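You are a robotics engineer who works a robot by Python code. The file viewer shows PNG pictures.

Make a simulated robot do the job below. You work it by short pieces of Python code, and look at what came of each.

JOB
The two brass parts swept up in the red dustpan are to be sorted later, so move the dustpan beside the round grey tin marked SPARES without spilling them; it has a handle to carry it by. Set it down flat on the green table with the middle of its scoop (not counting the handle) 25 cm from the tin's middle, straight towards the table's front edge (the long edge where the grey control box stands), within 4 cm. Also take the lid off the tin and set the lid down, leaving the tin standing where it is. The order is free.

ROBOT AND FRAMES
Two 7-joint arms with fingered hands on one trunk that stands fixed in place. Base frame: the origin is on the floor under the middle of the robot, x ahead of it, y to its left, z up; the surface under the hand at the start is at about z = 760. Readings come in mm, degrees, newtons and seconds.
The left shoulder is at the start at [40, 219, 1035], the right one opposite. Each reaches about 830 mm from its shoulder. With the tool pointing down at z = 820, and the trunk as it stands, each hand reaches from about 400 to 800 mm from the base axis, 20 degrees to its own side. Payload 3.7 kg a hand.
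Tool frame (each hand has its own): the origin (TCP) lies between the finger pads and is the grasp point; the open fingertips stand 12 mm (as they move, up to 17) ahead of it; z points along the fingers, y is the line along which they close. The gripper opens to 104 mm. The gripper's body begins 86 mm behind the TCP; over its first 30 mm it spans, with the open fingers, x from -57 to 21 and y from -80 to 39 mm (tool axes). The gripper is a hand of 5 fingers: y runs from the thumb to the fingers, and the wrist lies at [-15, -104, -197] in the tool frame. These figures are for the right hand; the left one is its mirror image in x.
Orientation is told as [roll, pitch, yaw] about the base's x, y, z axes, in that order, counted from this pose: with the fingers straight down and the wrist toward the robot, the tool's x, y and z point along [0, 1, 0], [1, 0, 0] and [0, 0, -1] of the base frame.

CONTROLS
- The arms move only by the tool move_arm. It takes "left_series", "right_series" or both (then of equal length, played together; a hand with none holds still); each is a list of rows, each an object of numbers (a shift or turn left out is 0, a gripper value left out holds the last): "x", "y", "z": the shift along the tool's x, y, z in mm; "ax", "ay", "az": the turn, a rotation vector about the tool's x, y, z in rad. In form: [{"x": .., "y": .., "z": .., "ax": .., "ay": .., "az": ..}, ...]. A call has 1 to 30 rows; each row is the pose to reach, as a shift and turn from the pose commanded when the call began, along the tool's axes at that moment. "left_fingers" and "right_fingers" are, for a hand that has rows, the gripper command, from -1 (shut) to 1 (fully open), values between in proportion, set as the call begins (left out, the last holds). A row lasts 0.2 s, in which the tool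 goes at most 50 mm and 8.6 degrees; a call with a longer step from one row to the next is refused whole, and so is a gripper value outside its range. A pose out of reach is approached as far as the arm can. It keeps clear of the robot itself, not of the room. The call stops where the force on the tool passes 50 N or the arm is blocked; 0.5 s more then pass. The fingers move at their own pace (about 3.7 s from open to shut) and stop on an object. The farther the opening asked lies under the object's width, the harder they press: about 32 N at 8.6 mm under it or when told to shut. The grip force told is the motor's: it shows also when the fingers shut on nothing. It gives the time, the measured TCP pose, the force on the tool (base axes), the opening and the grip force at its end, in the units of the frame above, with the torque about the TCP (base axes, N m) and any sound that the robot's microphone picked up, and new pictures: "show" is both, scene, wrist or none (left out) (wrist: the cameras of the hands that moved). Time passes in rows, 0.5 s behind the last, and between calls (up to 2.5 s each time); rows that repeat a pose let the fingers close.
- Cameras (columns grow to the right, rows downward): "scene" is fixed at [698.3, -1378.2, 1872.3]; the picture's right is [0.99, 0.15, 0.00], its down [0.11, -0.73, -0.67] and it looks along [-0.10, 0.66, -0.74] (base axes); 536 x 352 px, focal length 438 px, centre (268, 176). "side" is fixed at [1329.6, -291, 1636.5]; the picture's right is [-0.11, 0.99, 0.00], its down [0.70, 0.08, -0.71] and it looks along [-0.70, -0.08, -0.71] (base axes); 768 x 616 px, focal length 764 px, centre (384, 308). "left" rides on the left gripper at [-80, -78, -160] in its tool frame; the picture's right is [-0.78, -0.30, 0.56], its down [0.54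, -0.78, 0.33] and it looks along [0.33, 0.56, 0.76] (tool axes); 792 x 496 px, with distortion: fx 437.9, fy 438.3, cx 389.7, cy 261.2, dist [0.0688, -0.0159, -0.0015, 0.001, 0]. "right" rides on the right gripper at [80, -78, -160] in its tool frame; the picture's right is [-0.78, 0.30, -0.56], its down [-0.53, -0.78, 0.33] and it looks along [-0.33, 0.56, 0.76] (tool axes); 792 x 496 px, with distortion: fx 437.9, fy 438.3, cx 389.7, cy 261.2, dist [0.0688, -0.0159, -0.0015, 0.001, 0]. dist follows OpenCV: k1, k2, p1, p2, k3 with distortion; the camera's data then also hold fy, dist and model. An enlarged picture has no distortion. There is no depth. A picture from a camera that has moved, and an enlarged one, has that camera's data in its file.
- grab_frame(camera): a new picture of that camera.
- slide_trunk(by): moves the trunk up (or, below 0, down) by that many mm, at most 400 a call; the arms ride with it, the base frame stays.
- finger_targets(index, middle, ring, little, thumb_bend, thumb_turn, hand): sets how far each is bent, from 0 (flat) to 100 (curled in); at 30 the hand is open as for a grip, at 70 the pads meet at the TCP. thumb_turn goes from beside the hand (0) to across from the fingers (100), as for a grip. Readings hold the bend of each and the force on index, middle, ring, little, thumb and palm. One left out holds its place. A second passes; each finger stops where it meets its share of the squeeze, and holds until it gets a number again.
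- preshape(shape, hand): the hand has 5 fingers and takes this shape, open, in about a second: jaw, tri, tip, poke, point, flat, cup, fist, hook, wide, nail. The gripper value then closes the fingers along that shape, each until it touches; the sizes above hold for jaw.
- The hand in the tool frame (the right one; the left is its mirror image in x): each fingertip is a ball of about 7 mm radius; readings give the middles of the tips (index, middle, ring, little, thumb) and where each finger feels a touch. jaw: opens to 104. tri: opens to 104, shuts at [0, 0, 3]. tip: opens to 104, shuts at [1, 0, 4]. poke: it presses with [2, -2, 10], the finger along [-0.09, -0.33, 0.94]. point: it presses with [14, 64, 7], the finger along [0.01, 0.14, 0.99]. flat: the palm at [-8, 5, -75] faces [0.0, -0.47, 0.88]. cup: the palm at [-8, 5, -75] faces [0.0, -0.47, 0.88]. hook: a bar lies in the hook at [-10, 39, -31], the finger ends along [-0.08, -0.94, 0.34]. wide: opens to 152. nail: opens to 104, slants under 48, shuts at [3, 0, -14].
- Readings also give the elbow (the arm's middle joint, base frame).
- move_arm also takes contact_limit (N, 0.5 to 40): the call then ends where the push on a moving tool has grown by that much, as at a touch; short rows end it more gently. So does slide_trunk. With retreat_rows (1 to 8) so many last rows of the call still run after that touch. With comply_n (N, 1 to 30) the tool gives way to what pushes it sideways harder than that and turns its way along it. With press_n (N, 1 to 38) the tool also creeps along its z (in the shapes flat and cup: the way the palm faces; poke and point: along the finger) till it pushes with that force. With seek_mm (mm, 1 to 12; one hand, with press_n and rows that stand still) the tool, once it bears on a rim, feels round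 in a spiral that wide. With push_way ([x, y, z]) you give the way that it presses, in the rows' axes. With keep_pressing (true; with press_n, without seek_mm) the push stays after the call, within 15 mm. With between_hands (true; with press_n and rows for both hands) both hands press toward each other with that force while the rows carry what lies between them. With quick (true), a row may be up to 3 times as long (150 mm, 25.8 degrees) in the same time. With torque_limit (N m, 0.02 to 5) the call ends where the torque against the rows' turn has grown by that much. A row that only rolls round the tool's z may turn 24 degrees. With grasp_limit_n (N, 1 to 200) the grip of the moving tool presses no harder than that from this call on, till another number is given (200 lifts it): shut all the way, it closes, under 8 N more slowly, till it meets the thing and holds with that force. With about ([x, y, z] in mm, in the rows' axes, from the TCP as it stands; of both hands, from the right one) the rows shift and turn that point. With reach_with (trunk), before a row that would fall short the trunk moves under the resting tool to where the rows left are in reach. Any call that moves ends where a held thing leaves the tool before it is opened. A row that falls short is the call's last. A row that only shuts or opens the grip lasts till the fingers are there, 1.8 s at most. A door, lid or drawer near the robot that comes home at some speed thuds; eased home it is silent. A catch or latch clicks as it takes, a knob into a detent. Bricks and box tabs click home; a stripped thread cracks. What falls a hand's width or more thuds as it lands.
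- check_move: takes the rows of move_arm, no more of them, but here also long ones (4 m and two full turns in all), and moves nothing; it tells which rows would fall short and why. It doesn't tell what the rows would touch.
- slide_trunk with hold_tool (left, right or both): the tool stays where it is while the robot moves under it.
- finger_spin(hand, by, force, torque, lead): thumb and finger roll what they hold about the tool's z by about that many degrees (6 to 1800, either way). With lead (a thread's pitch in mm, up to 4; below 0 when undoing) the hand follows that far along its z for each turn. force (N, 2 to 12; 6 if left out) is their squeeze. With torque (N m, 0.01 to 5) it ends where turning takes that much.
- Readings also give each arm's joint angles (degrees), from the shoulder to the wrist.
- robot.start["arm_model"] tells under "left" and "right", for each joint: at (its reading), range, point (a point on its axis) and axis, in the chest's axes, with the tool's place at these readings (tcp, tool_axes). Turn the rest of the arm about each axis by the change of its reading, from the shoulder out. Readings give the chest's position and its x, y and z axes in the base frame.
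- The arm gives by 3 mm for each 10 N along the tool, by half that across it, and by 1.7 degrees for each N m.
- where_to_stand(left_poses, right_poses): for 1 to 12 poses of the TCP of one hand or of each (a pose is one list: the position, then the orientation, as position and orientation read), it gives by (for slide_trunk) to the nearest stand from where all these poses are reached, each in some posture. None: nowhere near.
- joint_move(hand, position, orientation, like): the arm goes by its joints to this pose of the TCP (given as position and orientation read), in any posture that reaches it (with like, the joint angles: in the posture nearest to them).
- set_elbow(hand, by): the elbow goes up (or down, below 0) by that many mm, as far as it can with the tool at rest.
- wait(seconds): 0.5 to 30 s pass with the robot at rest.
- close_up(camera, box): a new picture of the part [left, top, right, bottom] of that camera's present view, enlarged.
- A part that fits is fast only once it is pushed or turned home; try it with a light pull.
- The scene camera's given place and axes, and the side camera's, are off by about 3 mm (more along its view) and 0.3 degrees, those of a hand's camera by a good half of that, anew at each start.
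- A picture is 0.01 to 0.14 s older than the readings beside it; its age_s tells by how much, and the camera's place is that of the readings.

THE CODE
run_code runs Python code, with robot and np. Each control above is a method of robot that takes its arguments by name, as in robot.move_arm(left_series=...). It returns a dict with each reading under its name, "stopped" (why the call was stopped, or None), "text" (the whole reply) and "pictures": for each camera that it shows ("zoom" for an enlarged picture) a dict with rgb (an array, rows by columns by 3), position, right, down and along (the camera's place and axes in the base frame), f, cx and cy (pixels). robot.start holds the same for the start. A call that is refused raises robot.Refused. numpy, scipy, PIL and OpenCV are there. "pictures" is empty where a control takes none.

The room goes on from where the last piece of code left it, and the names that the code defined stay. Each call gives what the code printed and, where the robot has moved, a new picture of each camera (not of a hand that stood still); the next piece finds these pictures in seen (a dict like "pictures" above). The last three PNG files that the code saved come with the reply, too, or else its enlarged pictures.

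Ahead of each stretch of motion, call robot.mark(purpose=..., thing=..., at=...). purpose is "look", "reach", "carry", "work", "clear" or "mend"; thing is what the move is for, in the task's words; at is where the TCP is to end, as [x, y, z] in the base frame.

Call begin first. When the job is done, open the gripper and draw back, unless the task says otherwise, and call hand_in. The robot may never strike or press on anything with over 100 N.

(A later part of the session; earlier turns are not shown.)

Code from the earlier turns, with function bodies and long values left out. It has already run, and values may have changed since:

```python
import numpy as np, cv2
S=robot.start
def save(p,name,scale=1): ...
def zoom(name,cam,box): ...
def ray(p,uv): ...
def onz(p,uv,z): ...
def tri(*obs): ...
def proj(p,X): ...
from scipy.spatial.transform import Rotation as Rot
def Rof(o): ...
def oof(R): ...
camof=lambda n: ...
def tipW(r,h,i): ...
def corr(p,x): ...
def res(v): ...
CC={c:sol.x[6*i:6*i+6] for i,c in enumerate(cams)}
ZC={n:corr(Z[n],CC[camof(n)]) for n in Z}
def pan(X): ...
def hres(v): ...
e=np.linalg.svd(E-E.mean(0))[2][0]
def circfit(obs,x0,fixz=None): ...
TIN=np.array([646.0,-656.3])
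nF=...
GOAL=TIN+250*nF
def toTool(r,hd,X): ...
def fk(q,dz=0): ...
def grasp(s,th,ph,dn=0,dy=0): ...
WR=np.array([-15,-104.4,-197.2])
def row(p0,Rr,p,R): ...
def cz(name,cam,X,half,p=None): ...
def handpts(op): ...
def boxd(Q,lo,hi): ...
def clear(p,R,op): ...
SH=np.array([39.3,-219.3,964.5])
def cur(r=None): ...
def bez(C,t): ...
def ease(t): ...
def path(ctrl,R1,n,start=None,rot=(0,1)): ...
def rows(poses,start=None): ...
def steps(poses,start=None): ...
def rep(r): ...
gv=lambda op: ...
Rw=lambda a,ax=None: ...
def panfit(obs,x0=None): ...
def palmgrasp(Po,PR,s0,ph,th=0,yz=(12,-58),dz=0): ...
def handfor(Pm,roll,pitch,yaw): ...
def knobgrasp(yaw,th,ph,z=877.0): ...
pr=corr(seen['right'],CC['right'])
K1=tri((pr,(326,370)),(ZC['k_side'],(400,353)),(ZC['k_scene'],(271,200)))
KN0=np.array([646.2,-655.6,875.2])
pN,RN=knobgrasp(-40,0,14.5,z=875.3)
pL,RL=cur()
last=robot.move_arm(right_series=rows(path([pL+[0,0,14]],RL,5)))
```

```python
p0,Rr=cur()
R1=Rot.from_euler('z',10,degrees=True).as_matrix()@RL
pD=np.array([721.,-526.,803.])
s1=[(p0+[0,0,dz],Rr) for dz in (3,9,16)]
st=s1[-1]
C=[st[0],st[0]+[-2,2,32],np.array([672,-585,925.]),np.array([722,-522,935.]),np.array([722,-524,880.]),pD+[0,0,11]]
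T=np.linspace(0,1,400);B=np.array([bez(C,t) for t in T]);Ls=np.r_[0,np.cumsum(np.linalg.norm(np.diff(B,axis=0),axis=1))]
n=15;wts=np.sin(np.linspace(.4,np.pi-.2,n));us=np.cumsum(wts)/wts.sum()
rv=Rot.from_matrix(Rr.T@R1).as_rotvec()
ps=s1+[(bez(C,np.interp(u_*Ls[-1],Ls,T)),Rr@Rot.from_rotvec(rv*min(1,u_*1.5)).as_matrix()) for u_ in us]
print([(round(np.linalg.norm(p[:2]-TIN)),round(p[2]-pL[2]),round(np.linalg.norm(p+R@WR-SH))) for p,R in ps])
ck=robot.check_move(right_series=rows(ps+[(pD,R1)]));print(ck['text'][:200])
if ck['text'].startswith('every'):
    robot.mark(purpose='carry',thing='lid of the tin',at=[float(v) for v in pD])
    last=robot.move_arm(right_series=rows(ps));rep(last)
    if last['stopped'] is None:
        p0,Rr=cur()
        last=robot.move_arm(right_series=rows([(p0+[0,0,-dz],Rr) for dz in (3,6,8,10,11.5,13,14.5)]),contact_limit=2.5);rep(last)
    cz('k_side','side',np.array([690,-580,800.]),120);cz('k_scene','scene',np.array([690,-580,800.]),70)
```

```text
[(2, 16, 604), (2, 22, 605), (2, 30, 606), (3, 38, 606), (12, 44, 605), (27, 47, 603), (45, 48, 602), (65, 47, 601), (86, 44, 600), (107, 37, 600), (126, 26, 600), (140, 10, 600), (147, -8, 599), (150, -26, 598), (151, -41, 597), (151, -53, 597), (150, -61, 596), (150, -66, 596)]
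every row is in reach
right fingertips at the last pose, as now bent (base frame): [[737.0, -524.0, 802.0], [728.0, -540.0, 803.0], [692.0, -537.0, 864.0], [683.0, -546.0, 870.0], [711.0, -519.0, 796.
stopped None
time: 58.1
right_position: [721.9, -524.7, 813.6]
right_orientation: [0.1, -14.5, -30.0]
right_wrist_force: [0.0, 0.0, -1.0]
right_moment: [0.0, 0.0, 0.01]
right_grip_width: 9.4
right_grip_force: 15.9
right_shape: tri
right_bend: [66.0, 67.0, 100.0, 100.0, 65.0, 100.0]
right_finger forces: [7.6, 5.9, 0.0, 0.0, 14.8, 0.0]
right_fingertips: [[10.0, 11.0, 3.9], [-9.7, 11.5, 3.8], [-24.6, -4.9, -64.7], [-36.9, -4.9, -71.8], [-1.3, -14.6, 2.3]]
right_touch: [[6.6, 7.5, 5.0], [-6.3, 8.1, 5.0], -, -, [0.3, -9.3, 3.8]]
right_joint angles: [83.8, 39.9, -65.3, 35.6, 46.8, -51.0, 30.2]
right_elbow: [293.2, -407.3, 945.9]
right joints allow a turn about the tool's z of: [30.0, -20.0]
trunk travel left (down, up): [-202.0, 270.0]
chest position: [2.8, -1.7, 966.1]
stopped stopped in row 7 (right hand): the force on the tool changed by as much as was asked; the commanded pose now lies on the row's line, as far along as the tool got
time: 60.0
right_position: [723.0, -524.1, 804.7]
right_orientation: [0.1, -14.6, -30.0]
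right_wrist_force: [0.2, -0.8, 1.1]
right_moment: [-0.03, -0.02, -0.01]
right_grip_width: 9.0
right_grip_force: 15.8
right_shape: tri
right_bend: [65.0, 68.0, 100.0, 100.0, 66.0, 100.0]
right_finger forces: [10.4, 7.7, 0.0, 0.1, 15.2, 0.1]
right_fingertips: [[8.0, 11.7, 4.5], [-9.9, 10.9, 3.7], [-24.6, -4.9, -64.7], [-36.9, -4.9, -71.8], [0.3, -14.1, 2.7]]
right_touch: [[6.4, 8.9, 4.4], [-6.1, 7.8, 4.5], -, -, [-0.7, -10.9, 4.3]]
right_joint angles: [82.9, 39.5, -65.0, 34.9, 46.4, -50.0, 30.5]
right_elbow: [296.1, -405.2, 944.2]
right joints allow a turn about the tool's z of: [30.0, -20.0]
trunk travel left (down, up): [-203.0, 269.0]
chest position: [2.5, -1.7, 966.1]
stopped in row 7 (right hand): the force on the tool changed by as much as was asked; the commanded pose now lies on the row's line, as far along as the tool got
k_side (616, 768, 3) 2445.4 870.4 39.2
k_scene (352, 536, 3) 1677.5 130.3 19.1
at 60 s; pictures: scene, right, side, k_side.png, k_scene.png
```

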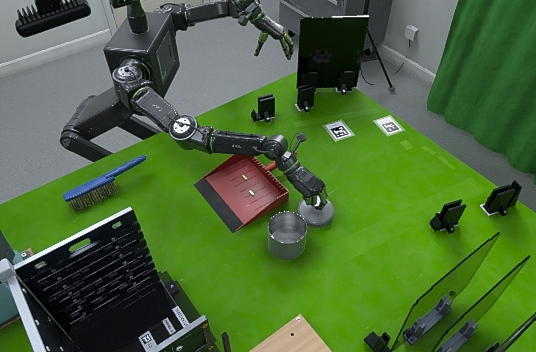

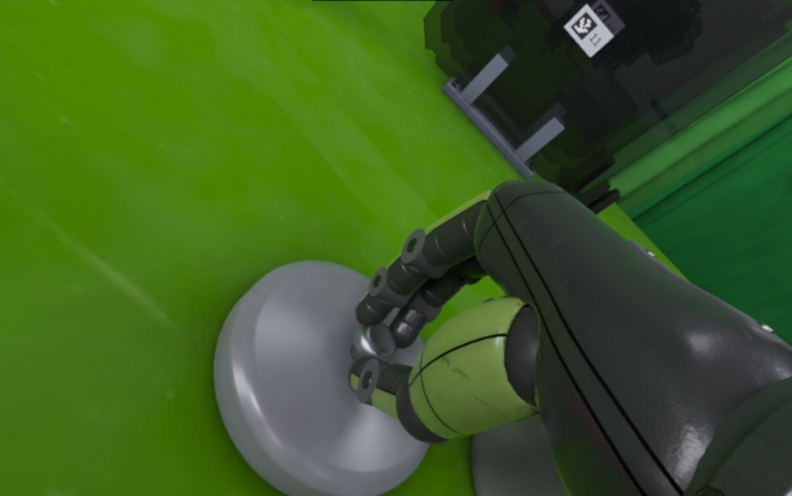

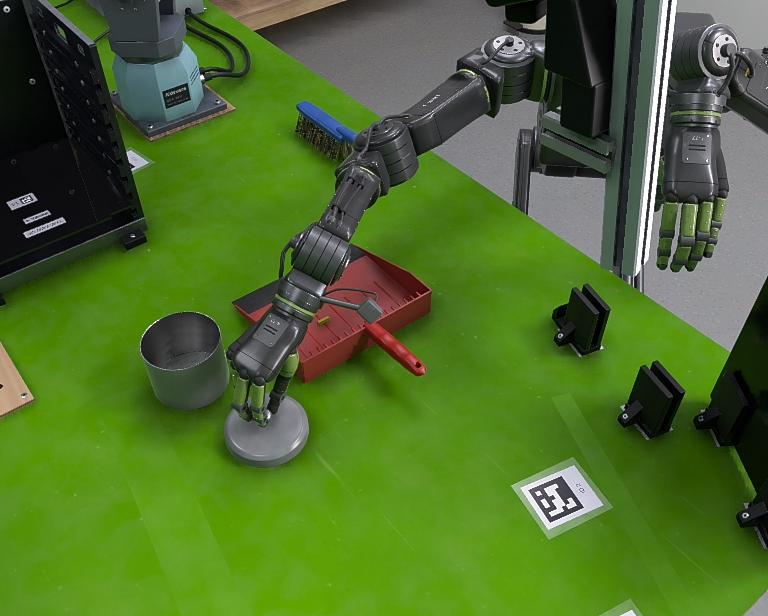

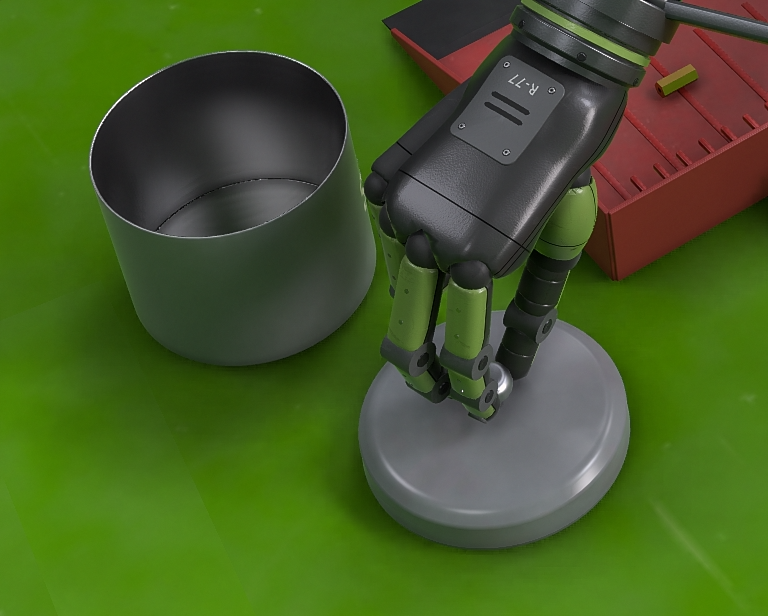

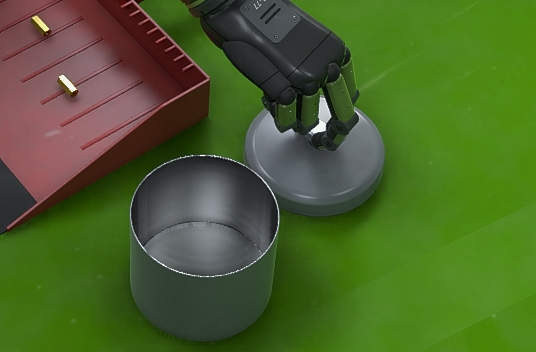

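```python
p0,Rr=cur();pZ=np.array([620.,-410.,975.])
robot.mark(purpose='clear',thing='lid of the tin',at=[float(v) for v in pZ])
last=robot.move_arm(right_series=[{}],right_fingers=gv(27))
p0,Rr=cur()
ps=path([p0+[-6,4,70],p0+[-45,45,150],pZ],Rof([0,-14,-22]),13,rot=(.2,1));print(steps(ps),max(np.linalg.norm(p+R@WR-SH) for p,R in ps))
last=robot.move_arm(right_series=rows(ps),right_fingers=1);rep(last)
cz('g_side','side',np.r_[GOAL+[20,20],780],120);cz('g_scene','scene',np.r_[GOAL+[20,20],780],80);cz('k_side','side',np.array([690,-580,800.]),120)
```

```text
(np.float64(29.358482454611032), np.float64(1.1975185061006455)) 596.2781761622508
stopped None
time: 64.3
right_position: [618.7, -410.0, 971.9]
right_orientation: [0.0, -14.6, -22.3]
right_wrist_force: [0.2, 0.1, 0.4]
right_moment: [-0.02, 0.01, -0.02]
right_grip_width: 99.9
right_grip_force: 0.0
right_shape: tri
right_bend: [30.0, 30.0, 95.0, 96.0, 12.0, 97.0]
right_finger forces: [0.1, 0.1, 0.0, 0.1, 0.0, 0.0]
right_fingertips: [[9.1, 58.1, 2.9], [-9.0, 59.6, 3.8], [-24.7, -6.9, -54.4], [-37.5, -8.1, -62.0], [-0.6, -59.8, 1.1]]
right_joint angles: [93.4, 53.6, -61.3, 81.9, 49.8, -84.0, 41.3]
right_elbow: [238.2, -464.3, 986.7]
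right joints allow a turn about the tool's z of: [90.0, -80.0]
trunk travel left (down, up): [-203.0, 269.0]
chest position: [2.6, -1.2, 965.4]
g_side (616, 768, 3) 2439.1 524.4 309.6
g_scene (352, 536, 3) 1468.8 341.7 147.5
k_side (616, 768, 3) 2445.4 870.4 39.2
at 64 s; pictures: scene, right, side, g_side.png, g_scene.png, k_side.png
```

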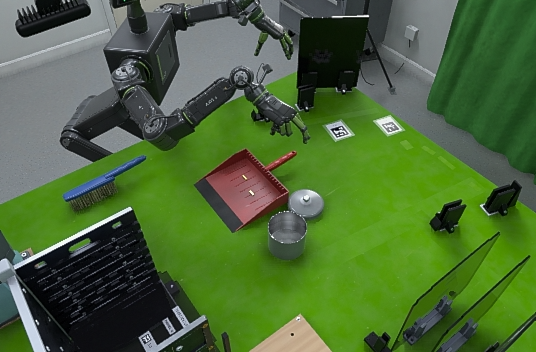

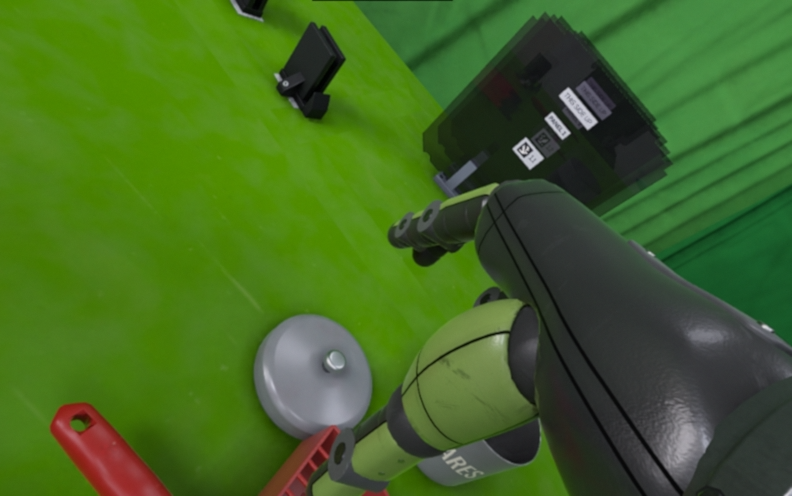

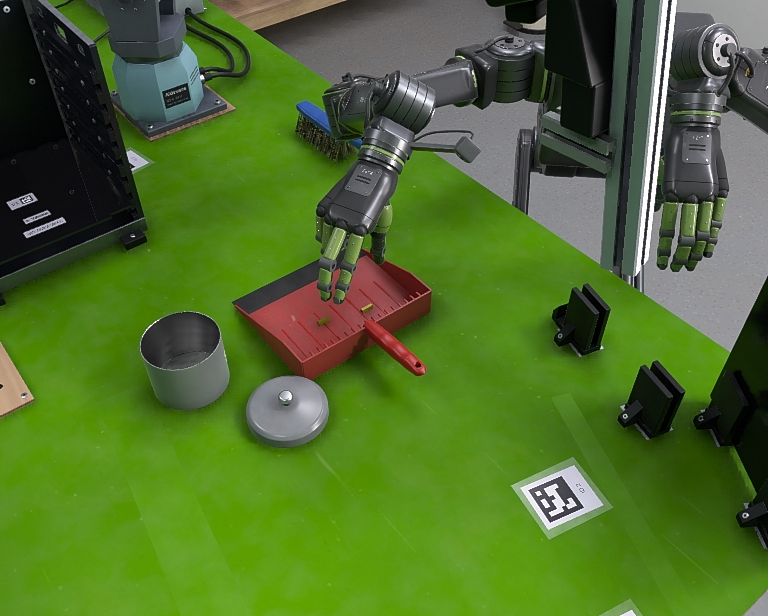

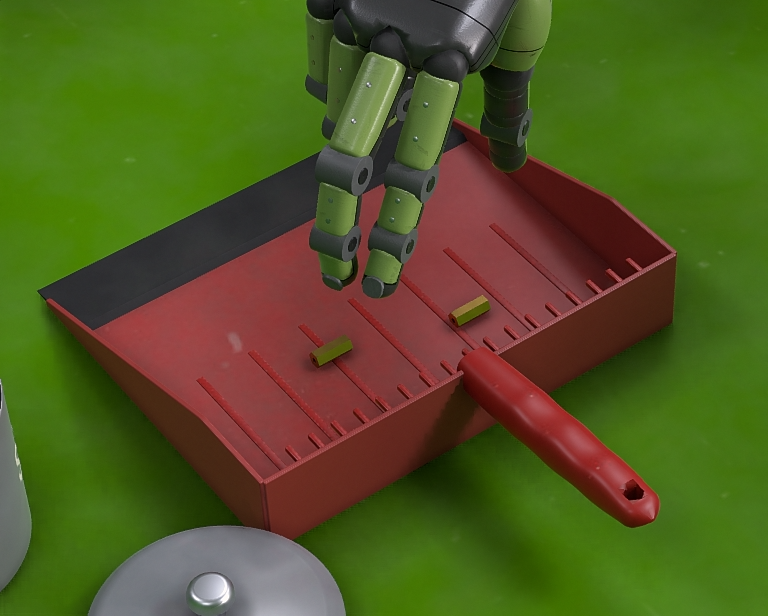

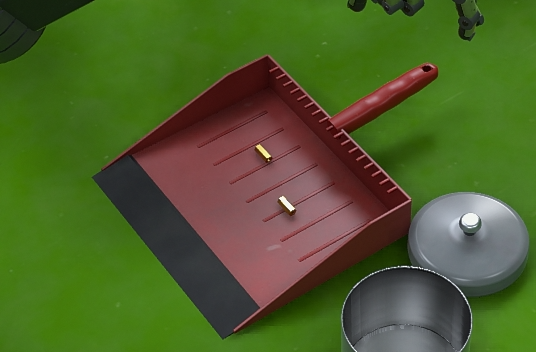

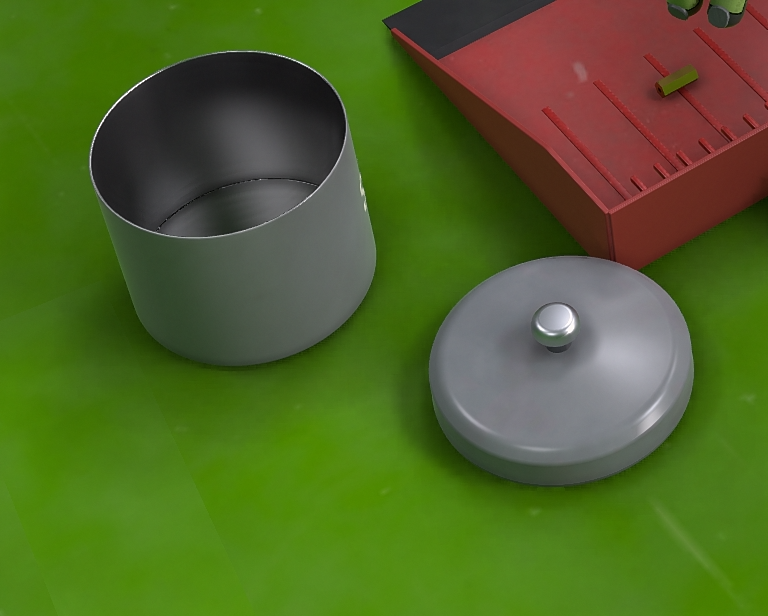

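```python
Po,PR=panfit({'g_side':{'lipB':(38,291),'backA_top':(676,253),'backB_top':(264,482),'hole':(632,489)},'g_scene':{'lipA':(92,177),'lipB':(224,338),'backA_top':(268,55),'backB_top':(411,199),'hole':(427,68)}})
K=tri((ZC['k_side'],(555,324)),(ZC['g_scene'],(470,223)));print('knob',K)
print('gap lid-pan corner',np.linalg.norm((Po+PR@[0,-121,0]-K[0])[:2])-57.5)
print('lid edge',circfit([('k_side',u_) for u_ in [(438,425),(480,468),(550,486),(620,469),(675,424)]]+[('g_scene',u_) for u_ in [(475,296),(505,286),(525,265)]],[695,-505,57,761]))
T_=circfit([('k_side',u_) for u_ in [(90,160),(125,222),(190,237),(270,222),(335,167),(345,115),(310,67),(240,51),(160,70)]]+[('g_scene',u_) for u_ in [(342,320),(365,279),(405,266),(450,280),(472,320)]],[646,-656,55,853]);print('tin',T_)
m=(Po+PR@[-107,0,0])[:2]-T_[0][:2];print('toward front',m@nF,'sideways',m@e[:2])
a_=S['pictures']['scene']['rgb'].astype(int);b_=seen['scene']['rgb'].astype(int)
save(np.clip(np.abs(a_-b_)*3,0,255),'diff.png',2)
```

```text
origin [ 548.3  -405.22  762.26] roll,pitch(+ lip up),yaw [ 0.05 -0.09  5.21] res [-0.   0.6 -0.6 -0.  -1.6 -0.9  1.8  1.3 -0.1 -0.3 -1.1  0.8 -0.5 -0.8
  0.3 -0.2 -0.3 -0.9]
corner heights [np.float64(1.0), np.float64(0.8), np.float64(1.4), np.float64(1.2)] middle [ 471.76 -479.99  762.09]
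knob (array([ 690.13, -504.7 ,  800.62]), [0.1, 0.1])
gap lid-pan corner 1.2145766528975628
lid edge (array([ 690.57, -504.57,   57.48,  764.06]), array([ 1. ,  0.6,  0.8, -0.1, -0.1,  0.1, -1.5, -0.7]))
tin (array([ 647.08, -657.67,   55.04,  852.28]), array([-0.3,  0.5, -0.5,  0.3,  0.1, -0.2,  0.4,  0. ,  0.2,  0.1, -0.8,
        0.2,  0.3, -0.4]))
toward front 249.61515909586115 sideways 0.7913058267446846
at 64 s; pictures: diff.png
```

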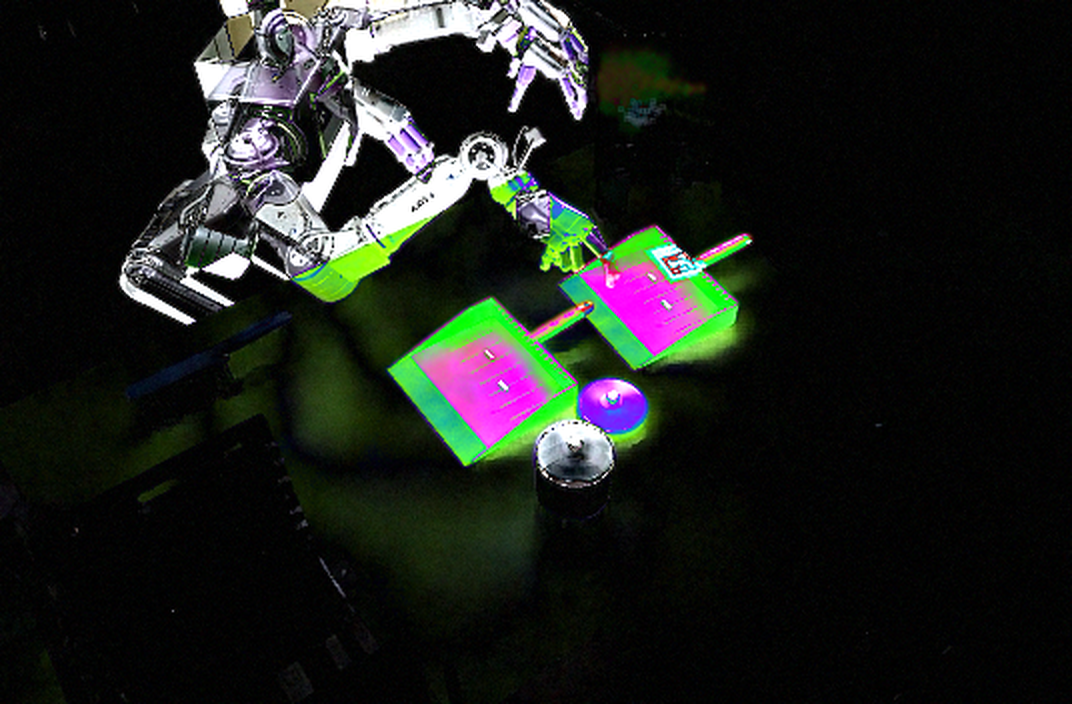

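```python
cz('gap_scene','scene',np.array([645,-492,775.]),30)
q=zoom('gap_right','right',[240,340,400,470]);ZC['gap_right']=corr(q,CC['right'])
cz('gap_side','side',np.array([665,-497,775.]),62)
print(Po+PR@[0,-121,0])
```

```text
gap_scene (352, 536, 3) 3916.8 53.6 -25.0
gap_right (498, 792, 3) 1705.9 665.2 -304.4
gap_side (616, 768, 3) 4733.1 929.0 -227.7
[ 632.86 -491.77  762.16]
at 64 s; pictures: gap_scene.png, gap_right.png, gap_side.png
```

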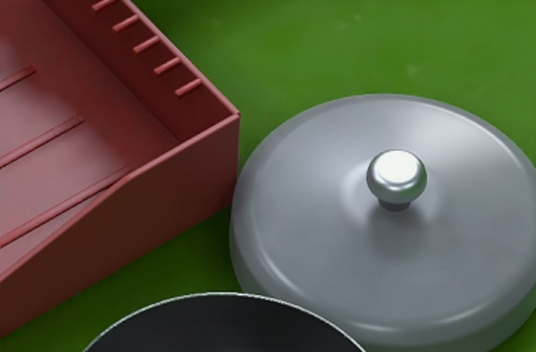

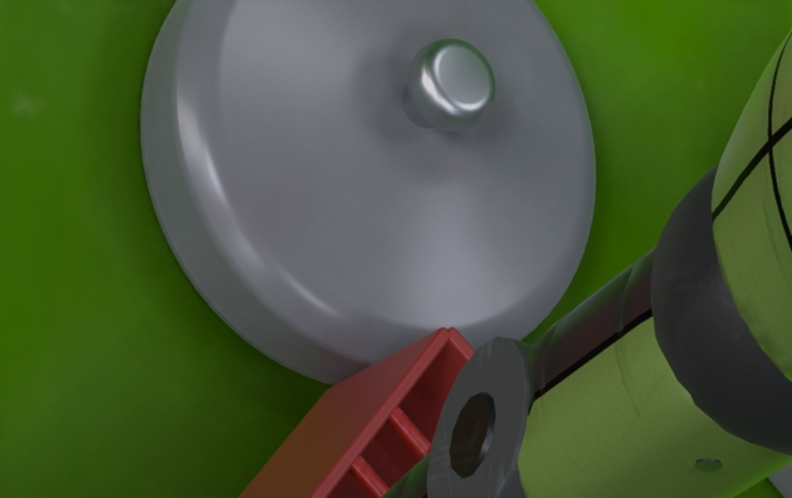

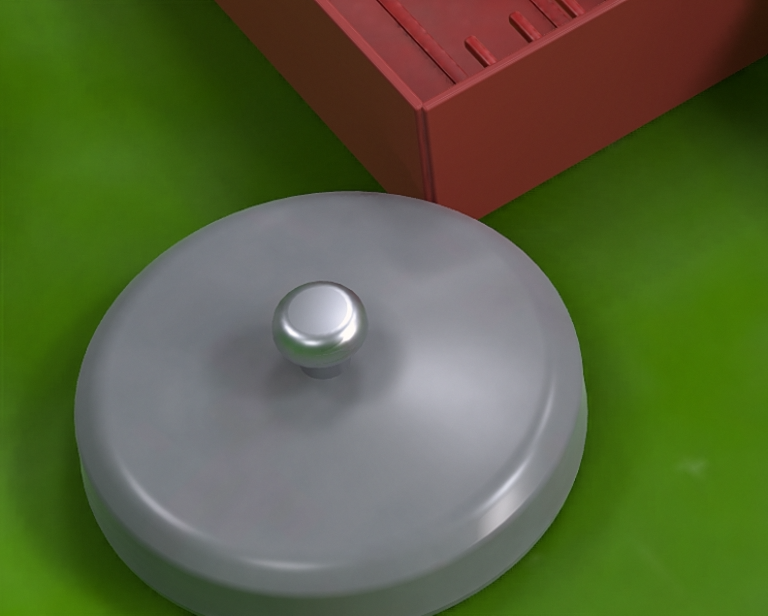

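Request:
hand_in()

```text
Handed in.
```

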